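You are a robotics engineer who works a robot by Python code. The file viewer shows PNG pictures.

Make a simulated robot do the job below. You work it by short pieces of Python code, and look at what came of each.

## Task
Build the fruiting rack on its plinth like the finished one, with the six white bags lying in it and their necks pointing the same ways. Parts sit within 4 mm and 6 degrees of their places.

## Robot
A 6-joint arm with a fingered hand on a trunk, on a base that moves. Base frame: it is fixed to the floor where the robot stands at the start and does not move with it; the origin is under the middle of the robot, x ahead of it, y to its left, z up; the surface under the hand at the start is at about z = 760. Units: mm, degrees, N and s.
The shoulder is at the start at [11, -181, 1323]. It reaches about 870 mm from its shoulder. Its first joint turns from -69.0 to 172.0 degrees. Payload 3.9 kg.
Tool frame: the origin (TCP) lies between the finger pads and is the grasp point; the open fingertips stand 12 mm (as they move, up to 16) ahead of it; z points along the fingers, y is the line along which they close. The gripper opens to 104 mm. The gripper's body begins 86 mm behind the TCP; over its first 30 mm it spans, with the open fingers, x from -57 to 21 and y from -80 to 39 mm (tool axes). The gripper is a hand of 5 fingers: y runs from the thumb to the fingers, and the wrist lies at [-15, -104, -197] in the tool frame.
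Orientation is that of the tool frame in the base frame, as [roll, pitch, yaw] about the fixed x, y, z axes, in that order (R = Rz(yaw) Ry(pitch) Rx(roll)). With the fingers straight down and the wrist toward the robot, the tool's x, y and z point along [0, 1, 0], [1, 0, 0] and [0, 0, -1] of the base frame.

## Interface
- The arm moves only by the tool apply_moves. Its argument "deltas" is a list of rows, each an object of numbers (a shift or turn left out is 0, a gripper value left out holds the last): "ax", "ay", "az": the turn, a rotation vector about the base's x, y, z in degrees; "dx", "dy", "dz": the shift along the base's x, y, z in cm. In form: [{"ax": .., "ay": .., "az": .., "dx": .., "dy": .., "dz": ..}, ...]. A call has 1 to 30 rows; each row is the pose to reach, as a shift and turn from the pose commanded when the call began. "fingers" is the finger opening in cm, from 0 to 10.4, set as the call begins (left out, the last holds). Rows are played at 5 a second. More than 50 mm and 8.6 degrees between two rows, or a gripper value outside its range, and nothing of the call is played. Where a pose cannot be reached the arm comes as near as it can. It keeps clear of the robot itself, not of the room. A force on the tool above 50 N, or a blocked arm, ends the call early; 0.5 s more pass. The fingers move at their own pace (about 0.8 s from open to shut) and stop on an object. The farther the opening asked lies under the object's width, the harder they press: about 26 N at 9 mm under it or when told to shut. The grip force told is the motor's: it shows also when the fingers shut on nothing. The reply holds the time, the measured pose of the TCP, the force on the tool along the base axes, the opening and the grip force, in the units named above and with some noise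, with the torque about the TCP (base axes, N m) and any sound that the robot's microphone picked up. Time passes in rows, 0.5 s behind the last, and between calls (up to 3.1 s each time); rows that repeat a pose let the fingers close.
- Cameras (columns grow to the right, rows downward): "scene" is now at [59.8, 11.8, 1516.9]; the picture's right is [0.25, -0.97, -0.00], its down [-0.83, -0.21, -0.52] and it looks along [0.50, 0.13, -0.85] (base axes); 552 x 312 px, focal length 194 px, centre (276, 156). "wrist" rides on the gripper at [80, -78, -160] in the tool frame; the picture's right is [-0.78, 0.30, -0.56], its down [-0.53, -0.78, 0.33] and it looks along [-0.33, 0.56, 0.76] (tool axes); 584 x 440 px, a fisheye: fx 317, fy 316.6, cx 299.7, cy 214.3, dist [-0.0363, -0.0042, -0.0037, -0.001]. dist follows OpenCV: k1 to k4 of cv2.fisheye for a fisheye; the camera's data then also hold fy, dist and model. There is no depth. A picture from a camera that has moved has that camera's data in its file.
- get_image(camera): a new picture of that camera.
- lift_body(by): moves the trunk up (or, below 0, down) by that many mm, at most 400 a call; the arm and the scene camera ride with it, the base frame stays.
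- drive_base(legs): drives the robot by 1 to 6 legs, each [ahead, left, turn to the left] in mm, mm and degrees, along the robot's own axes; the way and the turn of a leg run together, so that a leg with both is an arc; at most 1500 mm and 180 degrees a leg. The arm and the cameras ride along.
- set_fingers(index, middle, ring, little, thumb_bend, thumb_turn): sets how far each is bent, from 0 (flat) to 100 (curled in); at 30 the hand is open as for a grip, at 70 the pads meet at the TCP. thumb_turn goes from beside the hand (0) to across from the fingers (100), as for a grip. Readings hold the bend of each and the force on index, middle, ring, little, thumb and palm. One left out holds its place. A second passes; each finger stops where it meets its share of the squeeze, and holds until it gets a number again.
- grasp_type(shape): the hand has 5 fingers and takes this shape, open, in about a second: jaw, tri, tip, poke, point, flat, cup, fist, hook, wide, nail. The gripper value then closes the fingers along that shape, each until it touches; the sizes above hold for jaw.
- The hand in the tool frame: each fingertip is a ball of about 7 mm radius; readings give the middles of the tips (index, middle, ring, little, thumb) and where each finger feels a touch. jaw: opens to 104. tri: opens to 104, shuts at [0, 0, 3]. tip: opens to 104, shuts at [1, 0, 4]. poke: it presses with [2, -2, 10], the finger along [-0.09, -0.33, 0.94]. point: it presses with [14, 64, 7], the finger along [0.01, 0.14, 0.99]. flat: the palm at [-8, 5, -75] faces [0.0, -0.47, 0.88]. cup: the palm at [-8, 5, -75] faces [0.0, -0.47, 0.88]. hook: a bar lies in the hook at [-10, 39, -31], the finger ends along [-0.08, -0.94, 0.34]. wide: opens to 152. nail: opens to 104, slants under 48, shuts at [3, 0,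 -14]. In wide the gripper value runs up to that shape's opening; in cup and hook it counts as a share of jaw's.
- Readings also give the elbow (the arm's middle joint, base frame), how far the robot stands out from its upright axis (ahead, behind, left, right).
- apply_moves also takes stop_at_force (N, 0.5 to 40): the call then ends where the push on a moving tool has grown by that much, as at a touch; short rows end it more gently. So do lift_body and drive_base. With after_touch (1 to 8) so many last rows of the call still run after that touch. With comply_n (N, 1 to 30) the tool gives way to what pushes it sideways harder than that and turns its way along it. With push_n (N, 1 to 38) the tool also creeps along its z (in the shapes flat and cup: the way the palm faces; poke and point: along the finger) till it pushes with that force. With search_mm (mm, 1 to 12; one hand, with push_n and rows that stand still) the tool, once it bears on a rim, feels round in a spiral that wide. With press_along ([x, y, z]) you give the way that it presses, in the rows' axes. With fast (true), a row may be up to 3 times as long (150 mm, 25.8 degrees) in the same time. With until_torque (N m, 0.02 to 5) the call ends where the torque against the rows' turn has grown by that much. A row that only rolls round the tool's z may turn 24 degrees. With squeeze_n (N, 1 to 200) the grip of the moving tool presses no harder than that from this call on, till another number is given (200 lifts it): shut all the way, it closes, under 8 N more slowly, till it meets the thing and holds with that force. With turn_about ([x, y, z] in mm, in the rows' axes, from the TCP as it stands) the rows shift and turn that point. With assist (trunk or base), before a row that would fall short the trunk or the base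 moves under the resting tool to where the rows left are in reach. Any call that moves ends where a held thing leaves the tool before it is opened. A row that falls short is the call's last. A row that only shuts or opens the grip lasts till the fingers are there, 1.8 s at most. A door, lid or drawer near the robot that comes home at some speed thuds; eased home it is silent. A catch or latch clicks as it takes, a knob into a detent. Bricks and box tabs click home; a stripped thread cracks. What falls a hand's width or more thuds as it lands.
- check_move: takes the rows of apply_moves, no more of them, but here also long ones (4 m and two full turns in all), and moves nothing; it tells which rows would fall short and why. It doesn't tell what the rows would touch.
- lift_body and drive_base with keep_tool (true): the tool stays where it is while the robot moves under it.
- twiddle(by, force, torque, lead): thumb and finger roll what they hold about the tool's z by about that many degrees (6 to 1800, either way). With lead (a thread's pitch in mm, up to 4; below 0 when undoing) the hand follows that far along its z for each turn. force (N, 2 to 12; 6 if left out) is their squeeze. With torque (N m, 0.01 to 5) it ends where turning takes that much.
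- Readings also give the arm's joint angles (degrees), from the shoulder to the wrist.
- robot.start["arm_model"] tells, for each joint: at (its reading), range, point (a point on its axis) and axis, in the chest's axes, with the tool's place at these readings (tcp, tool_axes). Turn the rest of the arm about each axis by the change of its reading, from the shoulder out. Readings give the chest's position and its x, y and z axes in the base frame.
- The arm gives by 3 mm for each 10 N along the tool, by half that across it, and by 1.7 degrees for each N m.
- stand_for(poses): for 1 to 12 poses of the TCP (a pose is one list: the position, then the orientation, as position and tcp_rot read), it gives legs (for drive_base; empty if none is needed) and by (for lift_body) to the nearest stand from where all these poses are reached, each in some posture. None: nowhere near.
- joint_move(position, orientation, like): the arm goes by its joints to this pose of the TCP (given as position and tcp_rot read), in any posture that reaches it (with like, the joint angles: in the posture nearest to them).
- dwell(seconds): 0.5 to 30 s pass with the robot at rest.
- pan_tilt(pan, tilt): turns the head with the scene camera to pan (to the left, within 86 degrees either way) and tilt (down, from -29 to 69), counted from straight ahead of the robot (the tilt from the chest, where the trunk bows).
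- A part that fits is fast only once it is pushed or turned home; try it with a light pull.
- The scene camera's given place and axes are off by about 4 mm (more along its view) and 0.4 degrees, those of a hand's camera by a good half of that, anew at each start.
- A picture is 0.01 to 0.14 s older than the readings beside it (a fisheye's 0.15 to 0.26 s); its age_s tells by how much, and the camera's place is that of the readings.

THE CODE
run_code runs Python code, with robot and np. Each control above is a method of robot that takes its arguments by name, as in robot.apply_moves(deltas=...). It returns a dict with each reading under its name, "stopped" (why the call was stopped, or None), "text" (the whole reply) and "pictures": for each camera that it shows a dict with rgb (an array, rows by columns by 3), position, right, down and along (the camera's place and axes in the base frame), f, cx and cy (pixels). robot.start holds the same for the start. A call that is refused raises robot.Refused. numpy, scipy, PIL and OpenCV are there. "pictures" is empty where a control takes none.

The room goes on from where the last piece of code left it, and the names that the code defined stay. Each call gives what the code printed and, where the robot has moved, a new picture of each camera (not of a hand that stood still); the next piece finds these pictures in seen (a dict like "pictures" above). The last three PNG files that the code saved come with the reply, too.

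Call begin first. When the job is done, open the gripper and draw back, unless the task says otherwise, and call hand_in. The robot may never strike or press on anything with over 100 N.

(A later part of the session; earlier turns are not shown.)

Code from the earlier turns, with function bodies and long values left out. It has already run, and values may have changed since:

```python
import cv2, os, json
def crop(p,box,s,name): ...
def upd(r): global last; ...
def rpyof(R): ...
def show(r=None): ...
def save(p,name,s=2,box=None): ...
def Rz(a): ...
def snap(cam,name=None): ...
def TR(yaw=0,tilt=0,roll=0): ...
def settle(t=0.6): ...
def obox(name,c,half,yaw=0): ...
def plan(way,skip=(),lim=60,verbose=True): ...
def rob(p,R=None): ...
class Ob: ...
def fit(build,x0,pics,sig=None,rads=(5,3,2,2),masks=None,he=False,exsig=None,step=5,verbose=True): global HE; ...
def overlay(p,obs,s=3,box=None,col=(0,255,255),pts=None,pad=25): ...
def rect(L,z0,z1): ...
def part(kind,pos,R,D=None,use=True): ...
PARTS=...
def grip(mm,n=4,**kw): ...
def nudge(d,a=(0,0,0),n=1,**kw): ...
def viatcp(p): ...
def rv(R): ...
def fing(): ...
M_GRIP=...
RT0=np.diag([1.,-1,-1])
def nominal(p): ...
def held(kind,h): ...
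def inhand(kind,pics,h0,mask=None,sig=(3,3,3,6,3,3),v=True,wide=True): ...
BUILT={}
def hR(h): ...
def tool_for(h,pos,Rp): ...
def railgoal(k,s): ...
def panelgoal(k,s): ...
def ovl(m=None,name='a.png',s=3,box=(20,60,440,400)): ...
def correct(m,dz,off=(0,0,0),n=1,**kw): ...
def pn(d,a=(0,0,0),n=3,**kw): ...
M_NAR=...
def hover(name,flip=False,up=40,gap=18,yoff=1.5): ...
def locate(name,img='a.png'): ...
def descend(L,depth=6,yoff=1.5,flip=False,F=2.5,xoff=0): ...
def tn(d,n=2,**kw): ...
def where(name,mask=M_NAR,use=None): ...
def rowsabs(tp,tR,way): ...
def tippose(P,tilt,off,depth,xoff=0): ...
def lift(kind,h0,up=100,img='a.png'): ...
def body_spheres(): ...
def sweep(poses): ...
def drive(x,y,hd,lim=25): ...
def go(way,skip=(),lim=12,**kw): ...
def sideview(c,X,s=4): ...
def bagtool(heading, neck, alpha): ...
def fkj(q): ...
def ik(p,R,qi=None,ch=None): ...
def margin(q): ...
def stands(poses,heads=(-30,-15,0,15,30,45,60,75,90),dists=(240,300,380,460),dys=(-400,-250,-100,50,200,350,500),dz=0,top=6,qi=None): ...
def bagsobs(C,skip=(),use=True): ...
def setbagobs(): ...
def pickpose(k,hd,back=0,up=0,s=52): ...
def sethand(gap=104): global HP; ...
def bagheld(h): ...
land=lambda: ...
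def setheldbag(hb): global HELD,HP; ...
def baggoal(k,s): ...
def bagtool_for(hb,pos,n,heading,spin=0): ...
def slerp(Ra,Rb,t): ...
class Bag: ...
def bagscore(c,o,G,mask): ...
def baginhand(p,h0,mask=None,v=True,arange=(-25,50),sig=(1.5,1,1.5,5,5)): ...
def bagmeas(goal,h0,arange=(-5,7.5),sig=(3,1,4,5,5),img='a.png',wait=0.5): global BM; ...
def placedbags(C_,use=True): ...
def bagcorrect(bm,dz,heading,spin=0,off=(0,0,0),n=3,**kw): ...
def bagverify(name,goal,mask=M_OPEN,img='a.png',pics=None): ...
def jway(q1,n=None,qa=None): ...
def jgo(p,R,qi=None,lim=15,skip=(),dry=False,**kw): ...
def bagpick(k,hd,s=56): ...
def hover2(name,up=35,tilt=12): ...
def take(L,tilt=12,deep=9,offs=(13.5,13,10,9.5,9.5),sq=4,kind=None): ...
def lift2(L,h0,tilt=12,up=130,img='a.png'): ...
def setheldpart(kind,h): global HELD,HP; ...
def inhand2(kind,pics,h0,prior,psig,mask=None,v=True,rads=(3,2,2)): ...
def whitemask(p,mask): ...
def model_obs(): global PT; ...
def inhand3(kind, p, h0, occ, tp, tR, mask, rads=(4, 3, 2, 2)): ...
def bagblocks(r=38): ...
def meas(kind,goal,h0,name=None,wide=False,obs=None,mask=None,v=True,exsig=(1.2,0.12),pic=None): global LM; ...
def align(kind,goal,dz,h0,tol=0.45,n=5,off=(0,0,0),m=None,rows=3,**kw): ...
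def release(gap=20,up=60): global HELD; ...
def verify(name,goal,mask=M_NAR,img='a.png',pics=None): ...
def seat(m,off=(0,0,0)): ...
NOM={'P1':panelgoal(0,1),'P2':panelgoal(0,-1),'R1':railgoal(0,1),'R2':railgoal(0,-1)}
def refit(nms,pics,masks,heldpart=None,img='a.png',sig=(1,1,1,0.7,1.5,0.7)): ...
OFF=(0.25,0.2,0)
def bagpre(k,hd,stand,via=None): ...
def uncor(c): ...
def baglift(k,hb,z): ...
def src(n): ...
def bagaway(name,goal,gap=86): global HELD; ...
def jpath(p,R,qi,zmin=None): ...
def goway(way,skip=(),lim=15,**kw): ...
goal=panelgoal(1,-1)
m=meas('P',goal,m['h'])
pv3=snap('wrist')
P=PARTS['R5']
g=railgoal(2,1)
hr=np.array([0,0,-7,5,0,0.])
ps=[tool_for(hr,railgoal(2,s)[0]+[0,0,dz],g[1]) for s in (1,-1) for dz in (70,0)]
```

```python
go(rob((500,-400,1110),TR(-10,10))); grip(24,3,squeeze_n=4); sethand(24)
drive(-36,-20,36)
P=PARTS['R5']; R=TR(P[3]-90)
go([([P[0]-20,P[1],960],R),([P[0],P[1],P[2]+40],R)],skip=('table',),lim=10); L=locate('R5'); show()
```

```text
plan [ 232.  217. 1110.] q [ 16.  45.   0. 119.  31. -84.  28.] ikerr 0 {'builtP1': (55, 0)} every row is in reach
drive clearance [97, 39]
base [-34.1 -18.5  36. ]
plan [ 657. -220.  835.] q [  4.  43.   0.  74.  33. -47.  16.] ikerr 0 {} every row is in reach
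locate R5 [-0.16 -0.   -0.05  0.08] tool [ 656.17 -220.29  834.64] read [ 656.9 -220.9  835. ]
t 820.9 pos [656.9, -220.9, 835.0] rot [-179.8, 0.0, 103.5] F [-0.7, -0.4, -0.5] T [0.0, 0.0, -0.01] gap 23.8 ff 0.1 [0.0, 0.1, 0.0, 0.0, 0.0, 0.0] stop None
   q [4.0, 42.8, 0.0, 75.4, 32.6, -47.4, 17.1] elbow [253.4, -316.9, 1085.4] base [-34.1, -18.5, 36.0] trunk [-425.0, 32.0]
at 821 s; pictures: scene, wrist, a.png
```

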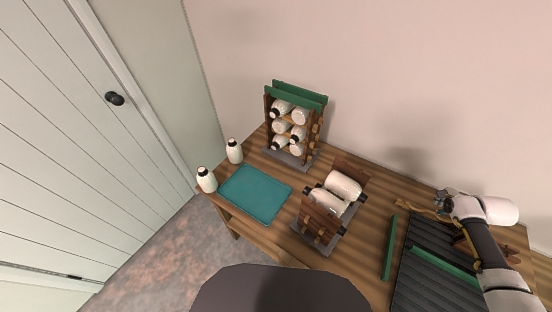

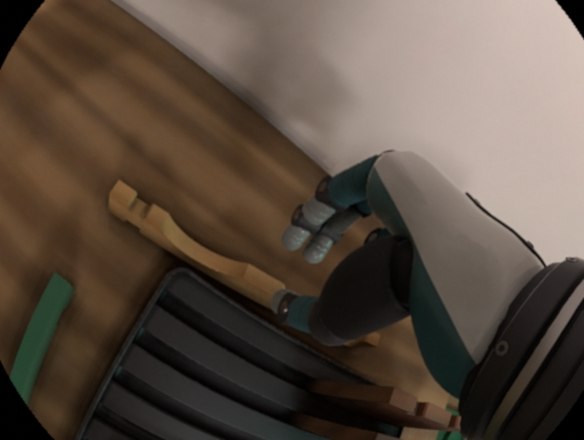

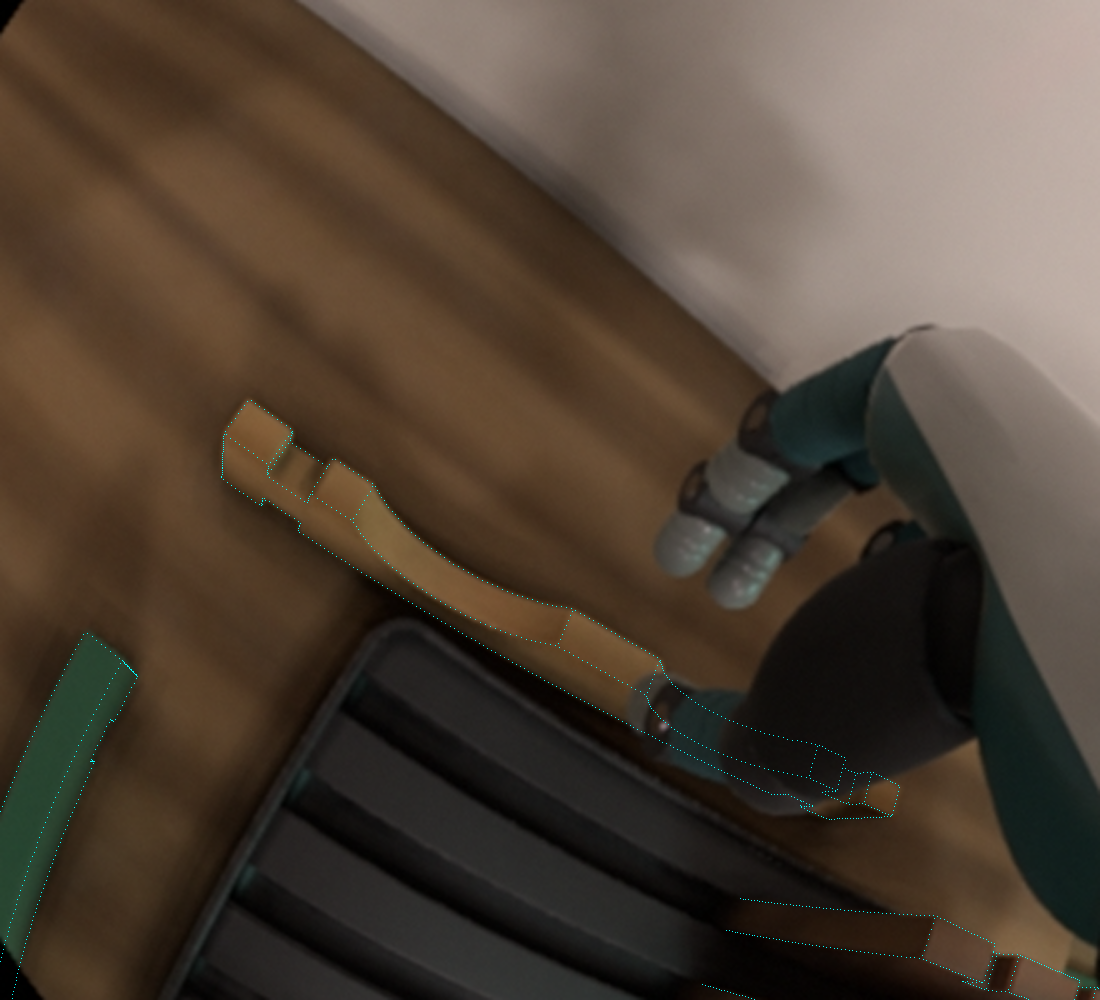

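```python
def freetake(L,flip=False,depth=6,yoff=-0.3):
    kind=L['name'][0]
    r=descend(L,depth=depth,yoff=yoff,flip=flip); assert not r['stopped']
    r=grip(0,7,squeeze_n=4); print(fing(),r.get('touch'))
    upd(robot.set_fingers(index=75,middle=75)); print(fing())
    settle(); p=snap('wrist'); h,cs=inhand(kind,[p],[0,0,-depth,2,0,0])
    save(overlay(cs[0],[held(kind,h)],3),'a.png',1); return h
h=freetake(L)
```

```text
descend: None [658.0, -219.7, 788.7] goal z 788.509198794956 {'gap': 23.8, 'ff': 0.1, 'f': [0.0, 0.1, 0.0, 0.0, 0.0, 0.0], 'F': [0.1, -0.3, -0.5], 'T': [-0.02, -0.01, -0.01], 'tips': [[9.7, 19.0, 4.1], [-9.2, 18.7, 2.4], [-25.3, -6.9, -54.7], [-36.4, -7.6, -61.8], [-0.3, -20.5, 3.2]]}
{'gap': 1.9, 'ff': 4.0, 'f': [1.3, 1.6, 0.0, 0.0, 3.3, 0.0], 'F': [0.2, -0.1, 2.1], 'T': [-0.01, 0.0, -0.01], 'tips': [[8.7, 9.2, 3.8], [-9.3, 6.6, 4.0], [-25.4, -5.9, -62.4], [-36.4, -7.7, -66.8], [-0.6, -5.6, 1.8]]} [[9.3, 3.2, 5.8], [-9.8, 4.9, 11.2], None, None, [-2.1, -7.0, 10.3]]
{'gap': 1.8, 'ff': 3.0, 'f': [1.2, 1.9, 0.0, 0.0, 3.8, 0.0], 'F': [0.2, -0.5, 2.6], 'T': [-0.01, 0.0, 0.04], 'tips': [[7.2, 8.2, 4.0], [-10.1, 6.4, 3.8], [-25.2, -6.1, -62.9], [-36.4, -6.5, -67.8], [-0.6, -5.6, 1.8]]}
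inhand 450 [ 3.53 -2.38 -4.15 -5.5   1.76 -1.31]
inhand 436 [ 3.46 -2.62 -4.82 -5.78 -1.03 -0.11]
inhand 434 [ 4.16 -3.43 -6.45 -6.   -0.22 -0.43]
at 827 s; pictures: scene, wrist, a.png
```

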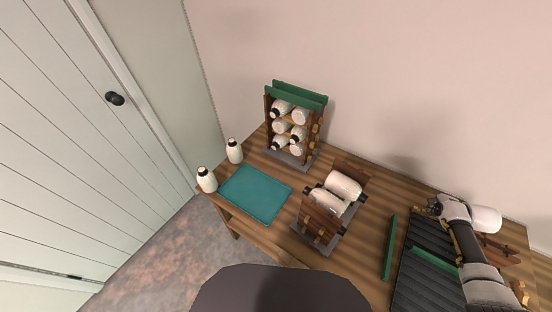

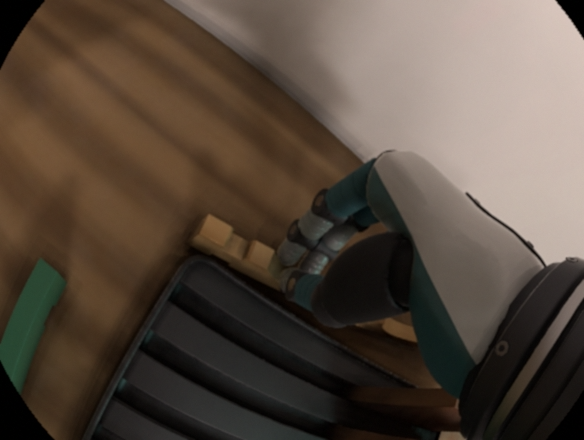

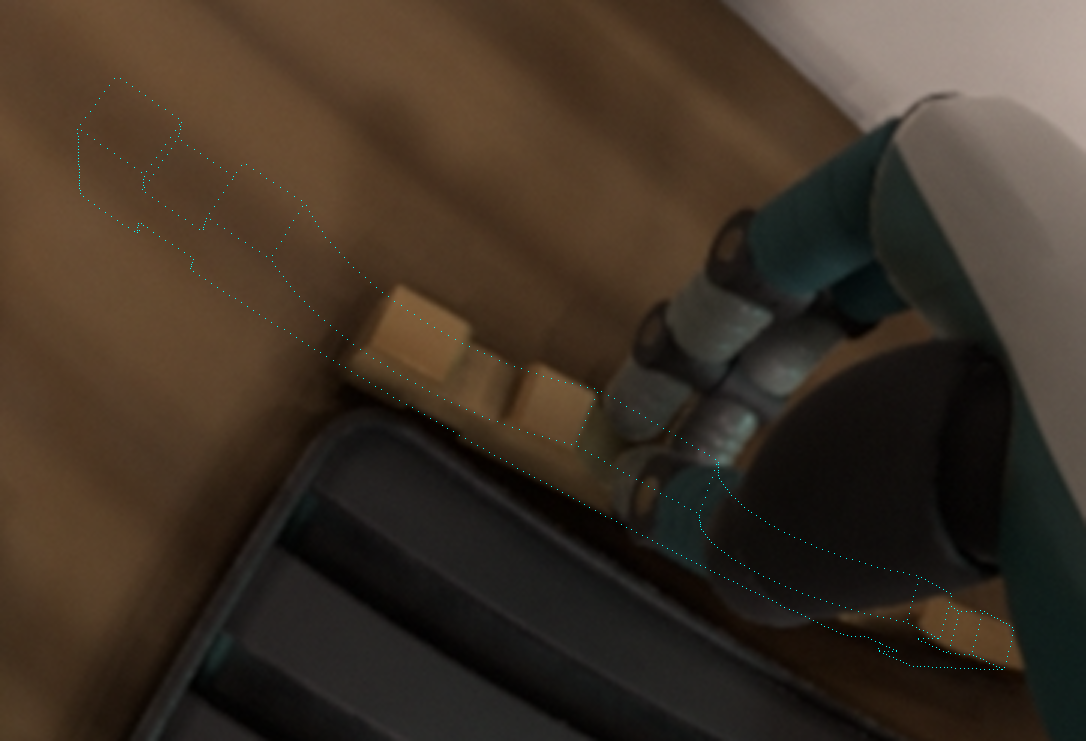

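```python
r=nudge((0,0,4),n=2); print(fing(),r.get('touch'))
pa=snap('wrist')
r=grip(24,4); print(fing()); nudge((0,0,42),n=4); settle(); pb=snap('wrist')
save(crop(pb['rgb'],(60,120,460,400),3) if False else cv2.resize(pb['rgb'][120:400,60:460],None,fx=3,fy=3,interpolation=cv2.INTER_CUBIC),'a.png',1)
```

```text
{'gap': 0.0, 'ff': 0.0, 'f': [0.0, 0.1, 0.0, 0.0, 0.1, 0.0], 'F': [-0.3, 0.5, 0.2], 'T': [0.0, -0.01, -0.05], 'tips': [[7.4, 7.2, 2.9], [-9.9, 4.6, 3.0], [-25.2, -6.1, -62.9], [-36.4, -6.5, -67.8], [0.0, -4.0, 1.8]]} None
{'gap': 25.4, 'ff': 0.1, 'f': [0.0, 0.1, 0.0, 0.1, 0.0, 0.0], 'F': [0.2, -0.9, 0.7], 'T': [0.0, 0.0, 0.03], 'tips': [[8.6, 19.2, 3.7], [-8.8, 19.3, 3.4], [-24.5, -7.2, -55.2], [-35.5, -8.3, -61.8], [0.1, -20.7, 3.4]]}
at 831 s; pictures: scene, wrist, a.png
```

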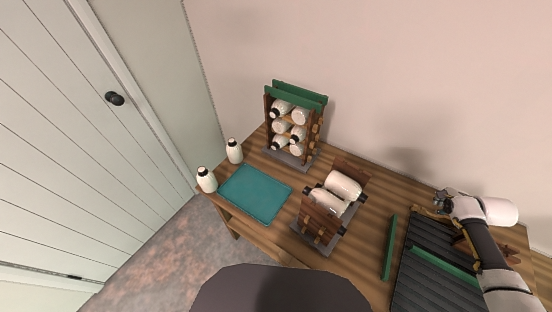

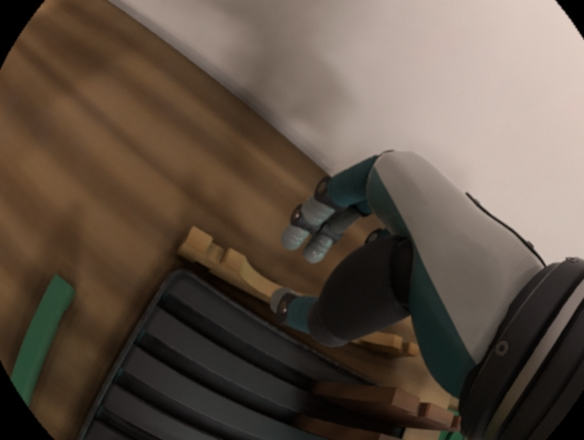

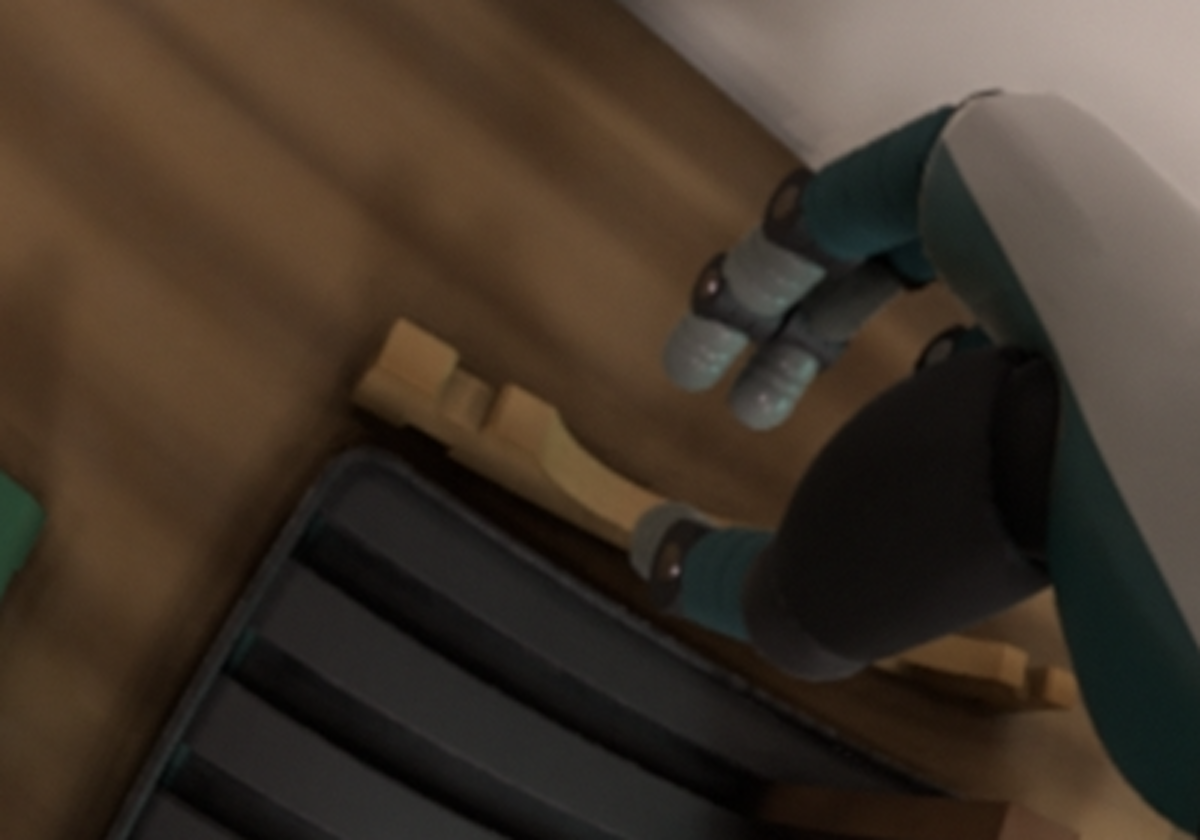

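```python
P0=np.array(L['P']); u=Rz(P0[3])[:,0]
others=[part(n,PARTS[n][:3],Rz(PARTS[n][3])) for n in ('P4','P6','G2')]+[Ob(rect(256,-14,0),360,[455,-330,775],Rz(97.5),use=False)]
for s0 in (-48,-54,-60):
    b=lambda x:others+[part('R5',P0[:3]+u*s0+np.r_[x[:2],0],Rz(P0[3]+x[2]))]
    x,cs=fit(b,np.zeros(3),[viatcp(pb)],sig=[6,6,3],exsig=(1.0,0.1),masks=[M_NAR],rads=(9,6,4,3,2),step=4,verbose=False)
    print(s0,x,P0[:2]+u[:2]*s0+x[:2],P0[3]+x[2])
save(overlay(cs[0],b(x),2.5,(20,120,460,440)),'a.png',1)
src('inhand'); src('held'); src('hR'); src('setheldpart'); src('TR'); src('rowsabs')
```

```text
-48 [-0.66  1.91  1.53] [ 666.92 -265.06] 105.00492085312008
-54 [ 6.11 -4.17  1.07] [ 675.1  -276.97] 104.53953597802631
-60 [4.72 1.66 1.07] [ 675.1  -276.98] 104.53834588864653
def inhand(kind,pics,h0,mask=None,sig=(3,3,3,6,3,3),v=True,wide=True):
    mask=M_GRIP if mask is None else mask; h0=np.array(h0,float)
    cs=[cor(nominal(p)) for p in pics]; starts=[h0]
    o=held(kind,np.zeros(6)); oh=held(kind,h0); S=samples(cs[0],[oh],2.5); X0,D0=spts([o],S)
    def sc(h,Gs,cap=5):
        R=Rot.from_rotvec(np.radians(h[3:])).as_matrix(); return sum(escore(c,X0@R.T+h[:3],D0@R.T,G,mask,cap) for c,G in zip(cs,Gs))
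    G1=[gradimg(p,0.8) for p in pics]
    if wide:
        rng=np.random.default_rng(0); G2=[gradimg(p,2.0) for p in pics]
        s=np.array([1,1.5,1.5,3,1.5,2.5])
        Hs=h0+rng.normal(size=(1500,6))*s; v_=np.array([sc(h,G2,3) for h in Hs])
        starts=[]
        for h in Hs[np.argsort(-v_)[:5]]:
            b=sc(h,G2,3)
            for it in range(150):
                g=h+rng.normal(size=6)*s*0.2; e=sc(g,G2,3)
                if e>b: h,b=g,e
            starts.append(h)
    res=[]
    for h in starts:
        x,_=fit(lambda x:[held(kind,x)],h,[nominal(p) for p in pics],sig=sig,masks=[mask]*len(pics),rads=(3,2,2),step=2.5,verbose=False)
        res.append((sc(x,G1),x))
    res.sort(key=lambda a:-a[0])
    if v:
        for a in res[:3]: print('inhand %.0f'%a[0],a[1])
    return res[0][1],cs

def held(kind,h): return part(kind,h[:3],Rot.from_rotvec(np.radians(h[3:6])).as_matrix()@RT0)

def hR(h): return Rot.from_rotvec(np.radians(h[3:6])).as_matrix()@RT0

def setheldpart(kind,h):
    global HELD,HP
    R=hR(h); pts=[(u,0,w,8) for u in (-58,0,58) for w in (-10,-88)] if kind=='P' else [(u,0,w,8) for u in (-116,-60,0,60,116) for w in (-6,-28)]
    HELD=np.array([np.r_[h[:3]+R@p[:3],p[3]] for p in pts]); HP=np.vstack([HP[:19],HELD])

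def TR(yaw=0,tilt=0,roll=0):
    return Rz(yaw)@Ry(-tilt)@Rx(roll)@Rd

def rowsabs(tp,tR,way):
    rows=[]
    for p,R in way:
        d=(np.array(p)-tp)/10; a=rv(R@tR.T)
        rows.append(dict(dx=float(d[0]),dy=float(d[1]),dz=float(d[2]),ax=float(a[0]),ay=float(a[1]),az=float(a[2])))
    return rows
at 831 s; pictures: a.png
```

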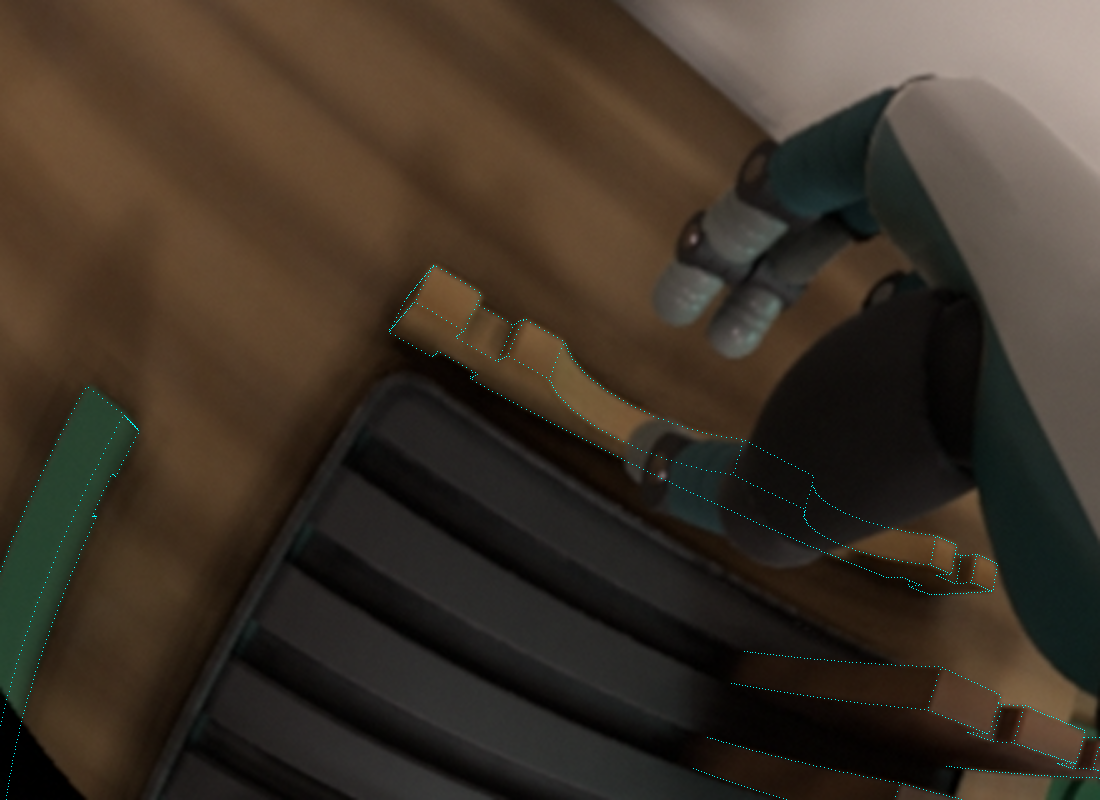

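```python
PARTS['R5']=[675.1,-277.0,P0[2],104.54]
P=np.array(PARTS['R5']); R=TR(P[3]-90,0,-15)
def pinchpose(P,depth,lean=0,yoff=-0.5,flip=False):
    R=TR(P[3]-90+(180 if flip else 0),0,lean)
    return np.array(P[:3])-[0,0,depth+3.5]-R@[0,yoff,3.5],R
obox('P6',[630.1,-375.8,810],[6,65,48.5],7.7); obox('P4',[598,-380.2,810],[6,65,48.5],7.7)
ps=[pinchpose(P,d,-15) for d in (-40,13)]
plan(ps,skip=('table','panels'))
hr=np.array([0,0,-13,5,15,0.]); print(hR(hr), R.T@Rz(P[3]), rv(R.T@Rz(P[3])@RT0.T))
```

```text
plan [ 675. -276.  781.] q [ 12.  36.   0.  54.  16. -37.   8.] ikerr 0 {'P6': (20, 12), 'P4': (33, 14)} every row is in reach
[[ 0.97 -0.01 -0.26]
 [ 0.01 -1.    0.09]
 [-0.26 -0.09 -0.96]] [[ 0.97 -0.   -0.26]
 [-0.   -1.    0.  ]
 [-0.26 -0.   -0.97]] [ 0. 15. -0.]
at 831 s; pictures: scene, wrist
```

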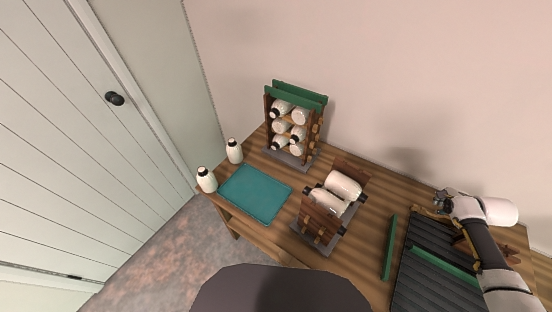

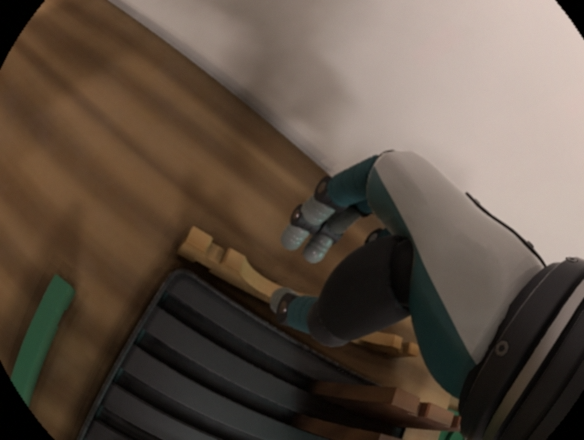

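```python
g=railgoal(2,1)
ps2=[tool_for(hr,g[0]+[0,0,dz],g[1]) for dz in (70,0)]; print(rpyof(ps2[0][1]))
res=stands(ps2,heads=(15,30,45,60,75,90),dists=(240,300,380,460),dys=(-400,-300,-200,-100,0,100,200),top=5)
go(ps[0],skip=('table','panels'),lim=10); L=locate('R5'); show()
```

```text
[ 174.88   14.98 -179.94]
  45 (-277, 117, 45) [[7, 73, 99, 91, -59, -45], [6, 63, 95, 84, -58, -51]]
  43 (-223, 317, 30) [[-3, 88, 94, 121, -55, -73], [0, 73, 91, 107, -60, -74]]
  41 (-223, -283, 75) [[27, 45, 92, 44, -74, -19], [22, 42, 87, 42, -66, -23]]
  39 (-250, -83, 60) [[11, 62, 105, 66, -63, -22], [7, 55, 101, 61, -59, -28]]
  38 (-210, 217, 30) [[14, 62, 106, 88, -72, -50], [10, 55, 102, 82, -69, -56]]
plan [ 675. -276.  834.] q [  7.  42.   0.  68.  19. -46.  13.] ikerr 0 {'P6': (22, 11), 'P4': (44, 11)} every row is in reach
locate R5 [-0.03  0.42  0.04  0.09] tool [ 674.99 -277.21  833.86] read [ 676.7 -277.4  834.3]
t 832.9 pos [676.7, -277.4, 834.3] rot [-179.8, 15.1, 104.4] F [-1.3, -0.2, 0.9] T [-0.02, -0.01, 0.0] gap 25.4 ff 0.1 [0.1, 0.0, 0.1, 0.0, 0.0, 0.0] stop None
   q [6.2, 41.7, 0.0, 69.1, 18.8, -46.5, 13.6] elbow [258.1, -308.1, 1081.2] base [-34.1, -18.5, 36.0] trunk [-425.0, 32.0]
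at 833 s; pictures: scene, wrist, a.png
```

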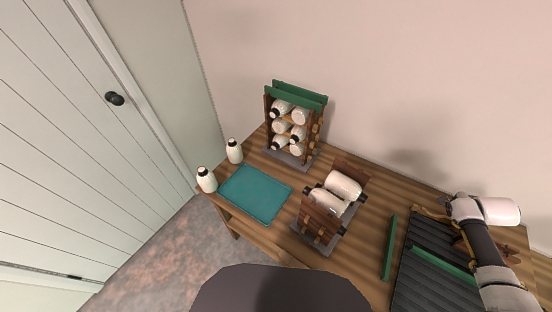

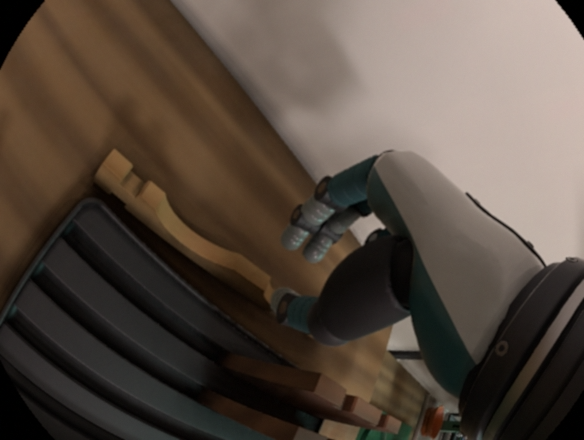

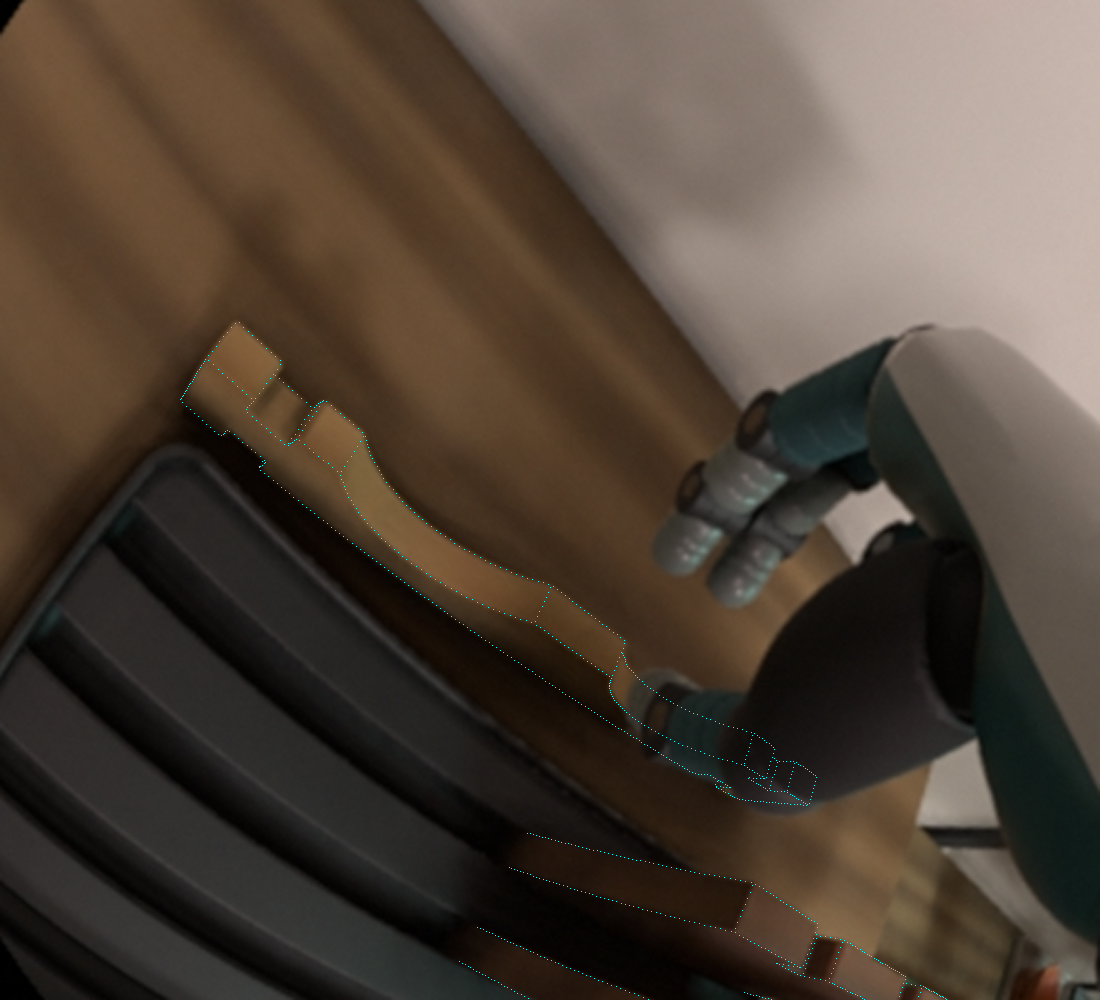

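```python
def down(L,depth,lean=0,flip=False,yoff=-0.5):
    way=[pinchpose(L['P'],d,lean,yoff,flip) for d in (-24,-12,-3,depth/2,depth)]
    r=upd(robot.apply_moves(deltas=rowsabs(L['tp'],L['tR'],way),stop_at_force=2.5)); print('down',r['stopped'],r['position'],way[-1][0],fing()); assert not r['stopped']
    p,R=way[-1]; P=L['P']; h0=np.r_[R.T@(P[:3]-p),rv(R.T@Rz(P[3]+(180 if flip else 0))@RT0.T)]
    return h0
def peek(kind,h0,sig=(2,2,1,1,0.7,1),mask=None):
    settle(0.5); p=snap('wrist'); x,cs=fit(lambda x:[held(kind,h0+x)],np.zeros(6),[nominal(p)],sig=sig,masks=[M_NAR if mask is None else mask],rads=(6,4,3,2),step=2.5,verbose=False)
    save(overlay(cs[0],[held(kind,h0+x)],3),'a.png',1); print('peek',h0+x,'expected',h0); return h0+x
h0=down(L,13,-15); h1=peek('R',h0)
```

```text
down None [676.0, -274.7, 780.9] [ 675.33 -275.58  781.43] {'gap': 25.4, 'ff': 0.0, 'f': [0.0, 0.0, 0.0, 0.1, 0.1, 0.0], 'F': [-0.5, -1.1, 0.3], 'T': [-0.01, -0.03, 0.0], 'tips': [[8.6, 19.2, 3.7], [-8.8, 19.3, 3.4], [-24.5, -7.2, -55.2], [-35.5, -8.3, -61.8], [0.1, -20.7, 3.4]]}
peek [ -4.17   0.06 -11.85  -0.38  14.74   0.31] expected [ -4.27  -0.5  -12.44   0.    15.    -0.  ]
at 836 s; pictures: scene, wrist, a.png
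```

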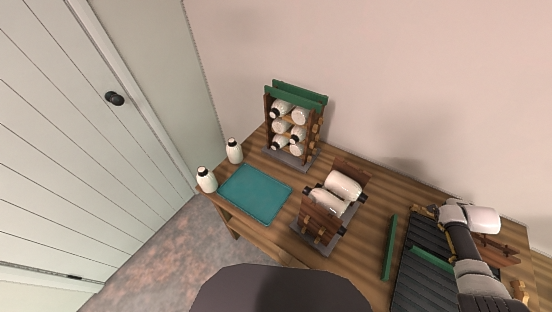

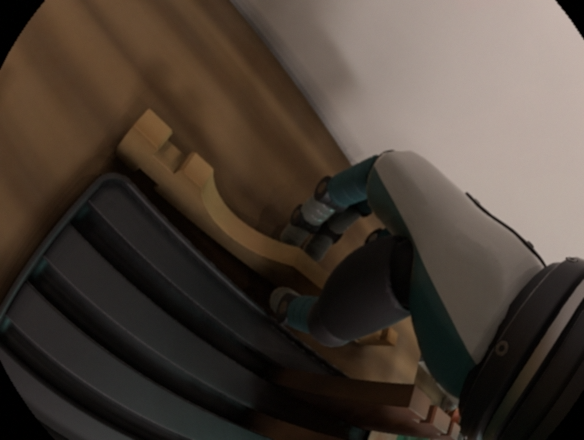

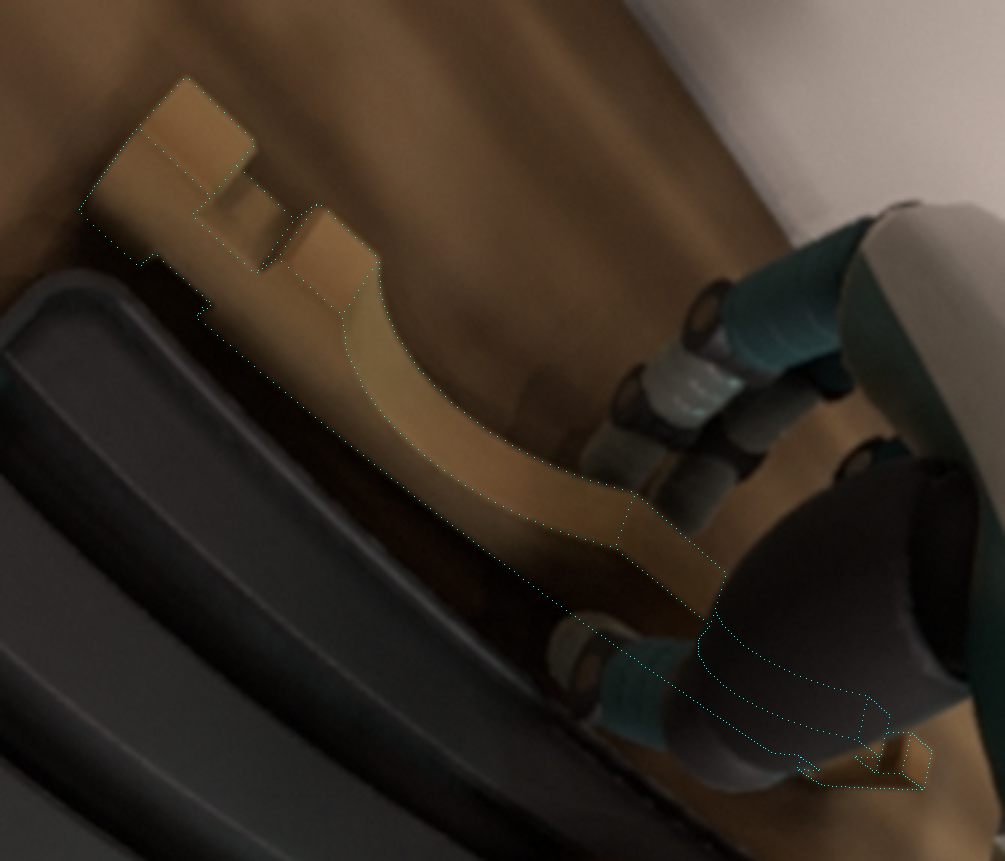

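```python
r=grip(17,4,squeeze_n=4); print(r['bend'],fing())
r=upd(robot.set_fingers(index=75,middle=75,thumb_bend=75)); print(r['bend'],fing(),r.get('touch'))
h=peek('R',h1,sig=(2,2,1,5,1.5,2),mask=M_GRIP); print(fing())
```

```text
[64.0, 64.0, 95.0, 96.0, 63.0, 100.0] {'gap': 18.2, 'ff': 0.0, 'f': [0.0, 0.1, 0.1, 0.0, 0.1, 0.0], 'F': [1.1, -0.2, -0.9], 'T': [0.02, 0.0, 0.02], 'tips': [[9.3, 15.5, 4.5], [-8.7, 16.3, 4.1], [-24.5, -7.2, -55.2], [-35.5, -8.3, -61.8], [0.2, -16.4, 3.0]]}
[67.0, 68.0, 95.0, 96.0, 67.0, 100.0] {'gap': 10.0, 'ff': 2.9, 'f': [1.9, 1.5, 0.0, 0.0, 3.3, 0.0], 'F': [0.3, 0.9, 0.7], 'T': [-0.02, -0.02, -0.01], 'tips': [[7.2, 12.6, 2.6], [-10.8, 12.0, 1.3], [-24.5, -7.2, -55.2], [-35.5, -8.3, -61.8], [-0.2, -12.1, 2.2]]} [[7.1, 6.2, 2.9], [-11.3, 5.9, 1.9], None, None, [-1.3, -5.9, 3.0]]
peek [ -4.66   0.37 -12.05  -1.22  14.7    1.74] expected [ -4.17   0.06 -11.85  -0.38  14.74   0.31]
{'gap': 9.9, 'ff': 4.1, 'f': [2.0, 1.8, 0.1, 0.1, 3.9, 0.1], 'F': [-0.6, -0.5, 0.1], 'T': [-0.03, -0.03, -0.01], 'tips': [[7.2, 12.6, 2.6], [-11.0, 11.1, 3.0], [-24.5, -7.2, -55.2], [-35.5, -8.3, -61.8], [-0.2, -12.1, 2.2]]}
at 839 s; pictures: scene, wrist, a.png
```

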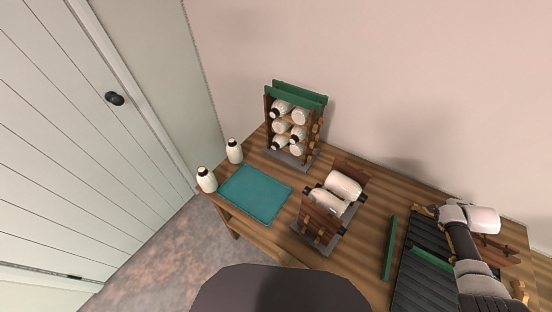

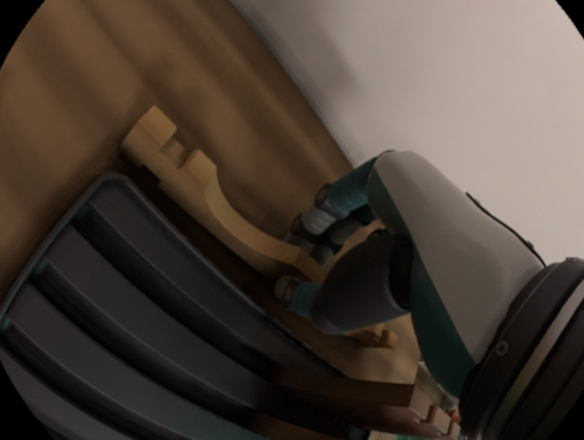

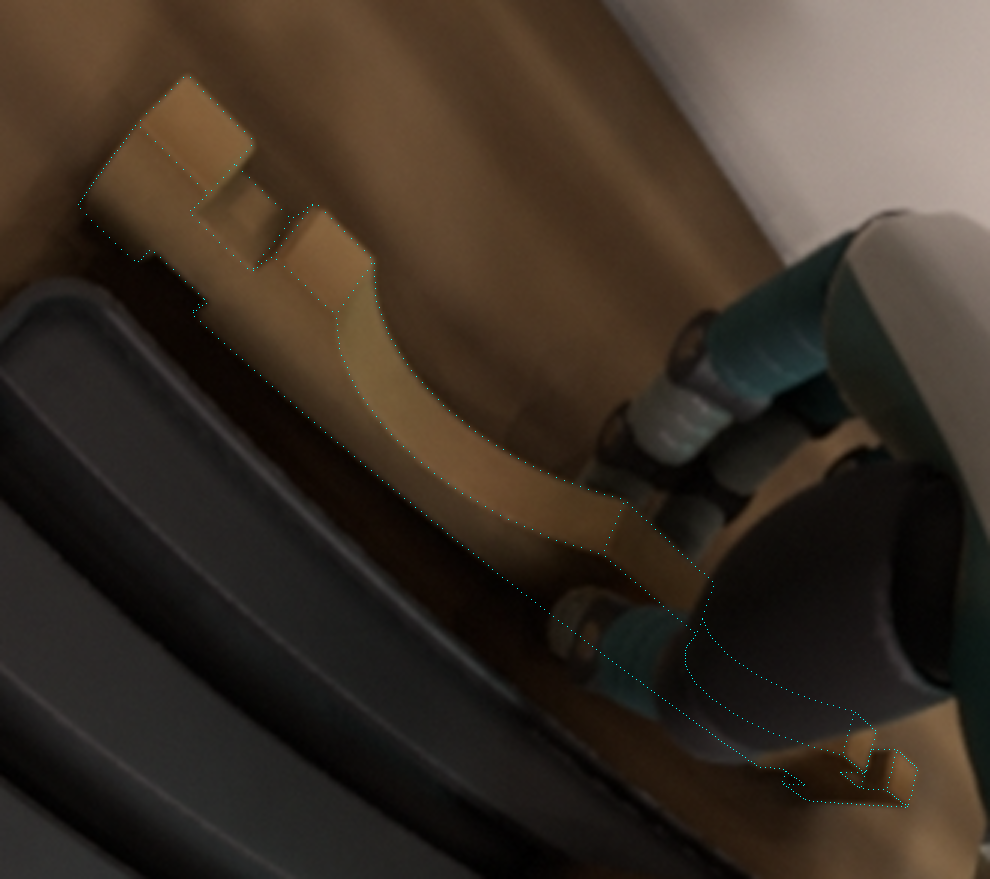

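```python
r=nudge((0,0,16),n=4,stop_at_force=4); print(r['stopped'],fing()); h=peek('R',h,sig=(2,2,1,5,1.5,2),mask=M_GRIP)
nudge((0,0,140),n=6); h=peek('R',h,sig=(2,2,1,5,1.5,2),mask=M_GRIP); print(fing())
del PARTS['R5']; sethand(12); setheldpart('R',h)
```

```text
None {'gap': 9.9, 'ff': 3.6, 'f': [1.9, 1.8, 0.0, 0.0, 3.8, 0.1], 'F': [-0.5, 0.2, -0.2], 'T': [0.01, 0.0, -0.02], 'tips': [[7.2, 12.6, 2.6], [-11.0, 11.1, 3.0], [-24.5, -7.2, -55.2], [-35.5, -8.3, -61.8], [-0.2, -12.1, 2.2]]}
peek [ -4.78   0.56 -12.25  -0.73  14.65   2.03] expected [ -4.66   0.37 -12.05  -1.22  14.7    1.74]
peek [ -4.74   0.85 -12.17  -0.37  14.5    2.15] expected [ -4.78   0.56 -12.25  -0.73  14.65   2.03]
{'gap': 9.9, 'ff': 4.2, 'f': [2.0, 1.7, 0.0, 0.0, 3.8, 0.0], 'F': [-0.6, 0.5, -0.3], 'T': [-0.04, 0.04, -0.07], 'tips': [[7.2, 12.6, 2.6], [-11.0, 11.1, 3.0], [-24.5, -7.2, -55.2], [-35.5, -8.3, -61.8], [-0.2, -12.1, 2.2]]}
at 842 s; pictures: scene, wrist, a.png
```

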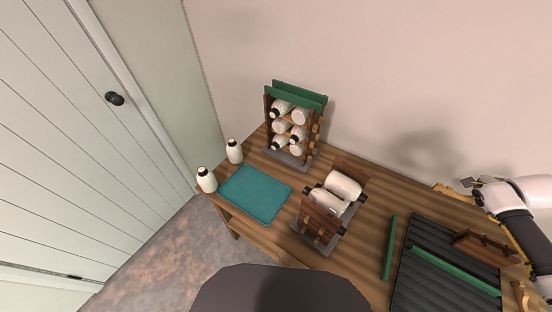

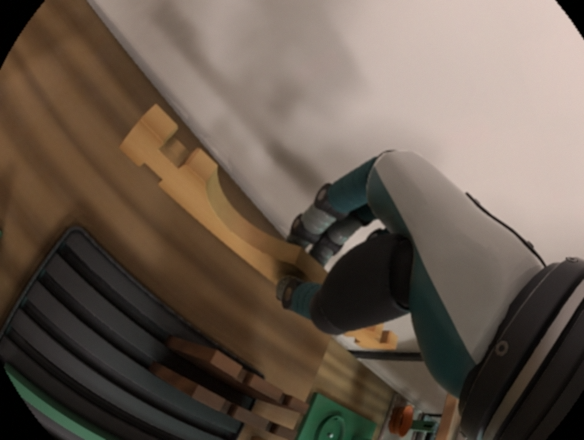

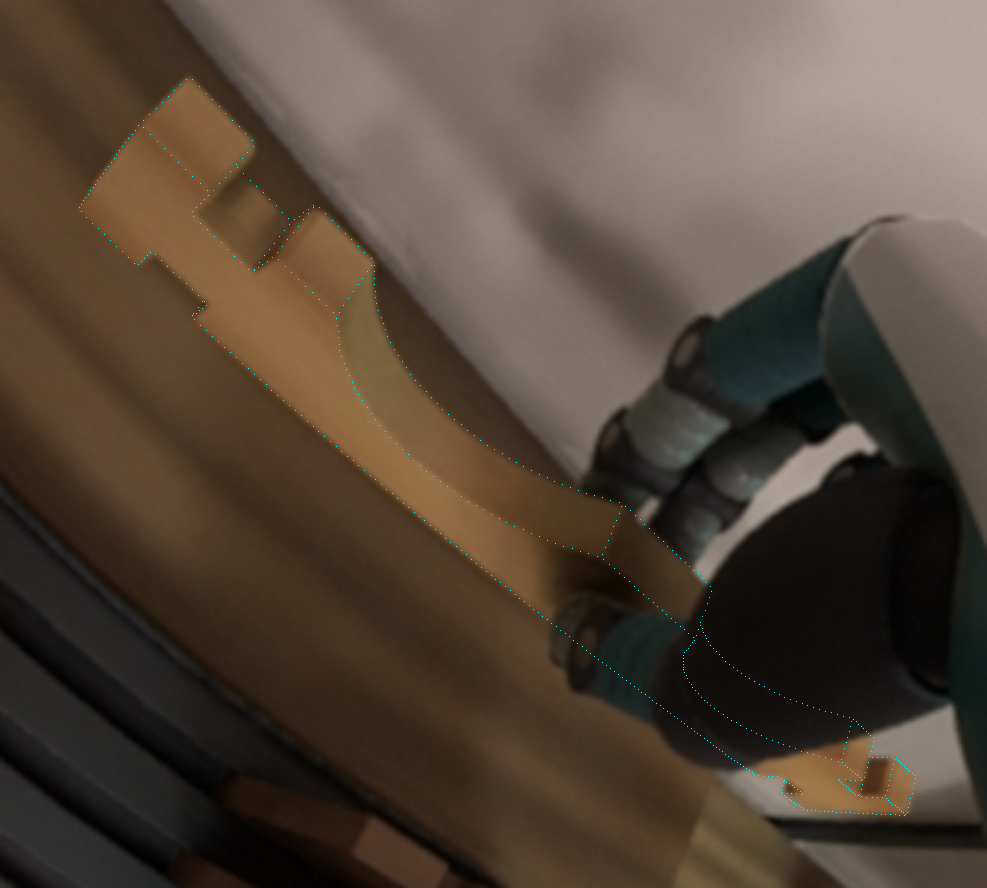

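```python
HPR=h.copy(); goal=railgoal(2,1)
ps2=[tool_for(h,goal[0]+[0,0,dz],goal[1]) for dz in (70,0)]
res=stands(ps2,heads=(45,52,60,68,75),dists=(300,380,460),dys=(-300,-200,-100,0,100),top=6)
go(rob((480,-400,1100),TR(10,0,-15)),skip=('panels',)); show()
```

```text
44 (-277, 115, 45) [[13, 67, 100, 82, -71, -44], [10, 59, 96, 77, -67, -49]]
  40 (-263, 15, 52) [[14, 62, 104, 72, -72, -33], [10, 55, 100, 66, -68, -38]]
  39 (-250, -85, 60) [[17, 56, 104, 62, -76, -25], [12, 50, 100, 57, -70, -30]]
  35 (-236, -185, 68) [[23, 49, 99, 52, -80, -22], [18, 45, 95, 48, -73, -26]]
  29 (-155, -185, 68) [[16, 46, 115, 46, -85, -11], [10, 41, 111, 40, -77, -15]]
  26 (-182, 15, 45) [[18, 44, 118, 59, -87, -28], [11, 39, 114, 53, -81, -34]]
plan [ 589.  -60. 1100.] q [ 21.  41.   0. 118.  33. -95.   0.] ikerr 0 {} every row is in reach
t 845.0 pos [590.2, -60.5, 1099.3] rot [179.8, 15.0, 136.2] F [0.2, 0.1, 0.0] T [0.0, 0.0, 0.0] gap 9.7 ff 3.8 [2.0, 1.8, 0.0, 0.0, 3.7, 0.0] stop None
   q [20.4, 40.4, 0.0, 118.6, 32.3, -94.9, 0.3] elbow [302.9, -265.9, 1098.3] base [-34.1, -18.5, 36.0] trunk [-425.0, 32.0]
at 845 s; pictures: scene, wrist
```

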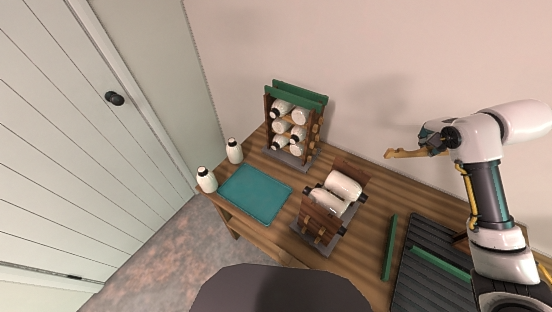

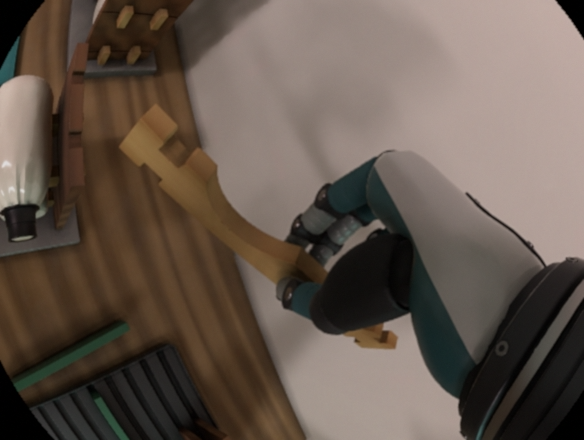

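```python
drive(-263,15,52)
go(tool_for(h,goal[0]+[0,0,70],goal[1]))
m=meas('R',goal,h); pr1=m['p']
x=refit(['P3','P5'],[pr1],[M_GRIP],('R',m['h'])); show()
```

```text
drive clearance [78, 78]
base [-261.3   15.    52.3]
plan [ 388.  115. 1073.] q [ 13.  63.   0. 105.  72. -71. -31.] ikerr 0 {'builtP1': (52, 22)} every row is in reach
h [ -4.76   0.55 -12.43  -0.72  14.88   2.02] | err ends [-0.11 -1.13 70.61] [-0.12 -1.35 69.55] rot [ 0.41  0.3  -0.06] F [-0.3, -0.2, 1.0] cam shift [-0.08 -1.14 -0.46]
refit P3 [ 0.24  0.02  0.55  0.15 -0.35 -0.16]
refit P5 [ 1.26 -0.72 -0.62  0.12  0.08  0.07]
t 850.6 pos [388.5, 115.1, 1073.1] rot [-179.4, 14.4, -177.2] F [-0.3, -0.2, 1.0] T [-0.01, -0.02, -0.04] gap 9.7 ff 3.7 [2.0, 1.7, 0.0, 0.1, 3.8, 0.1] stop None
   q [13.4, 63.2, 0.0, 106.0, 71.9, -71.4, -30.4] elbow [159.1, -217.5, 1183.6] base [-261.3, 15.0, 52.3] trunk [-425.0, 32.0]
at 851 s; pictures: scene, wrist, a.png
```

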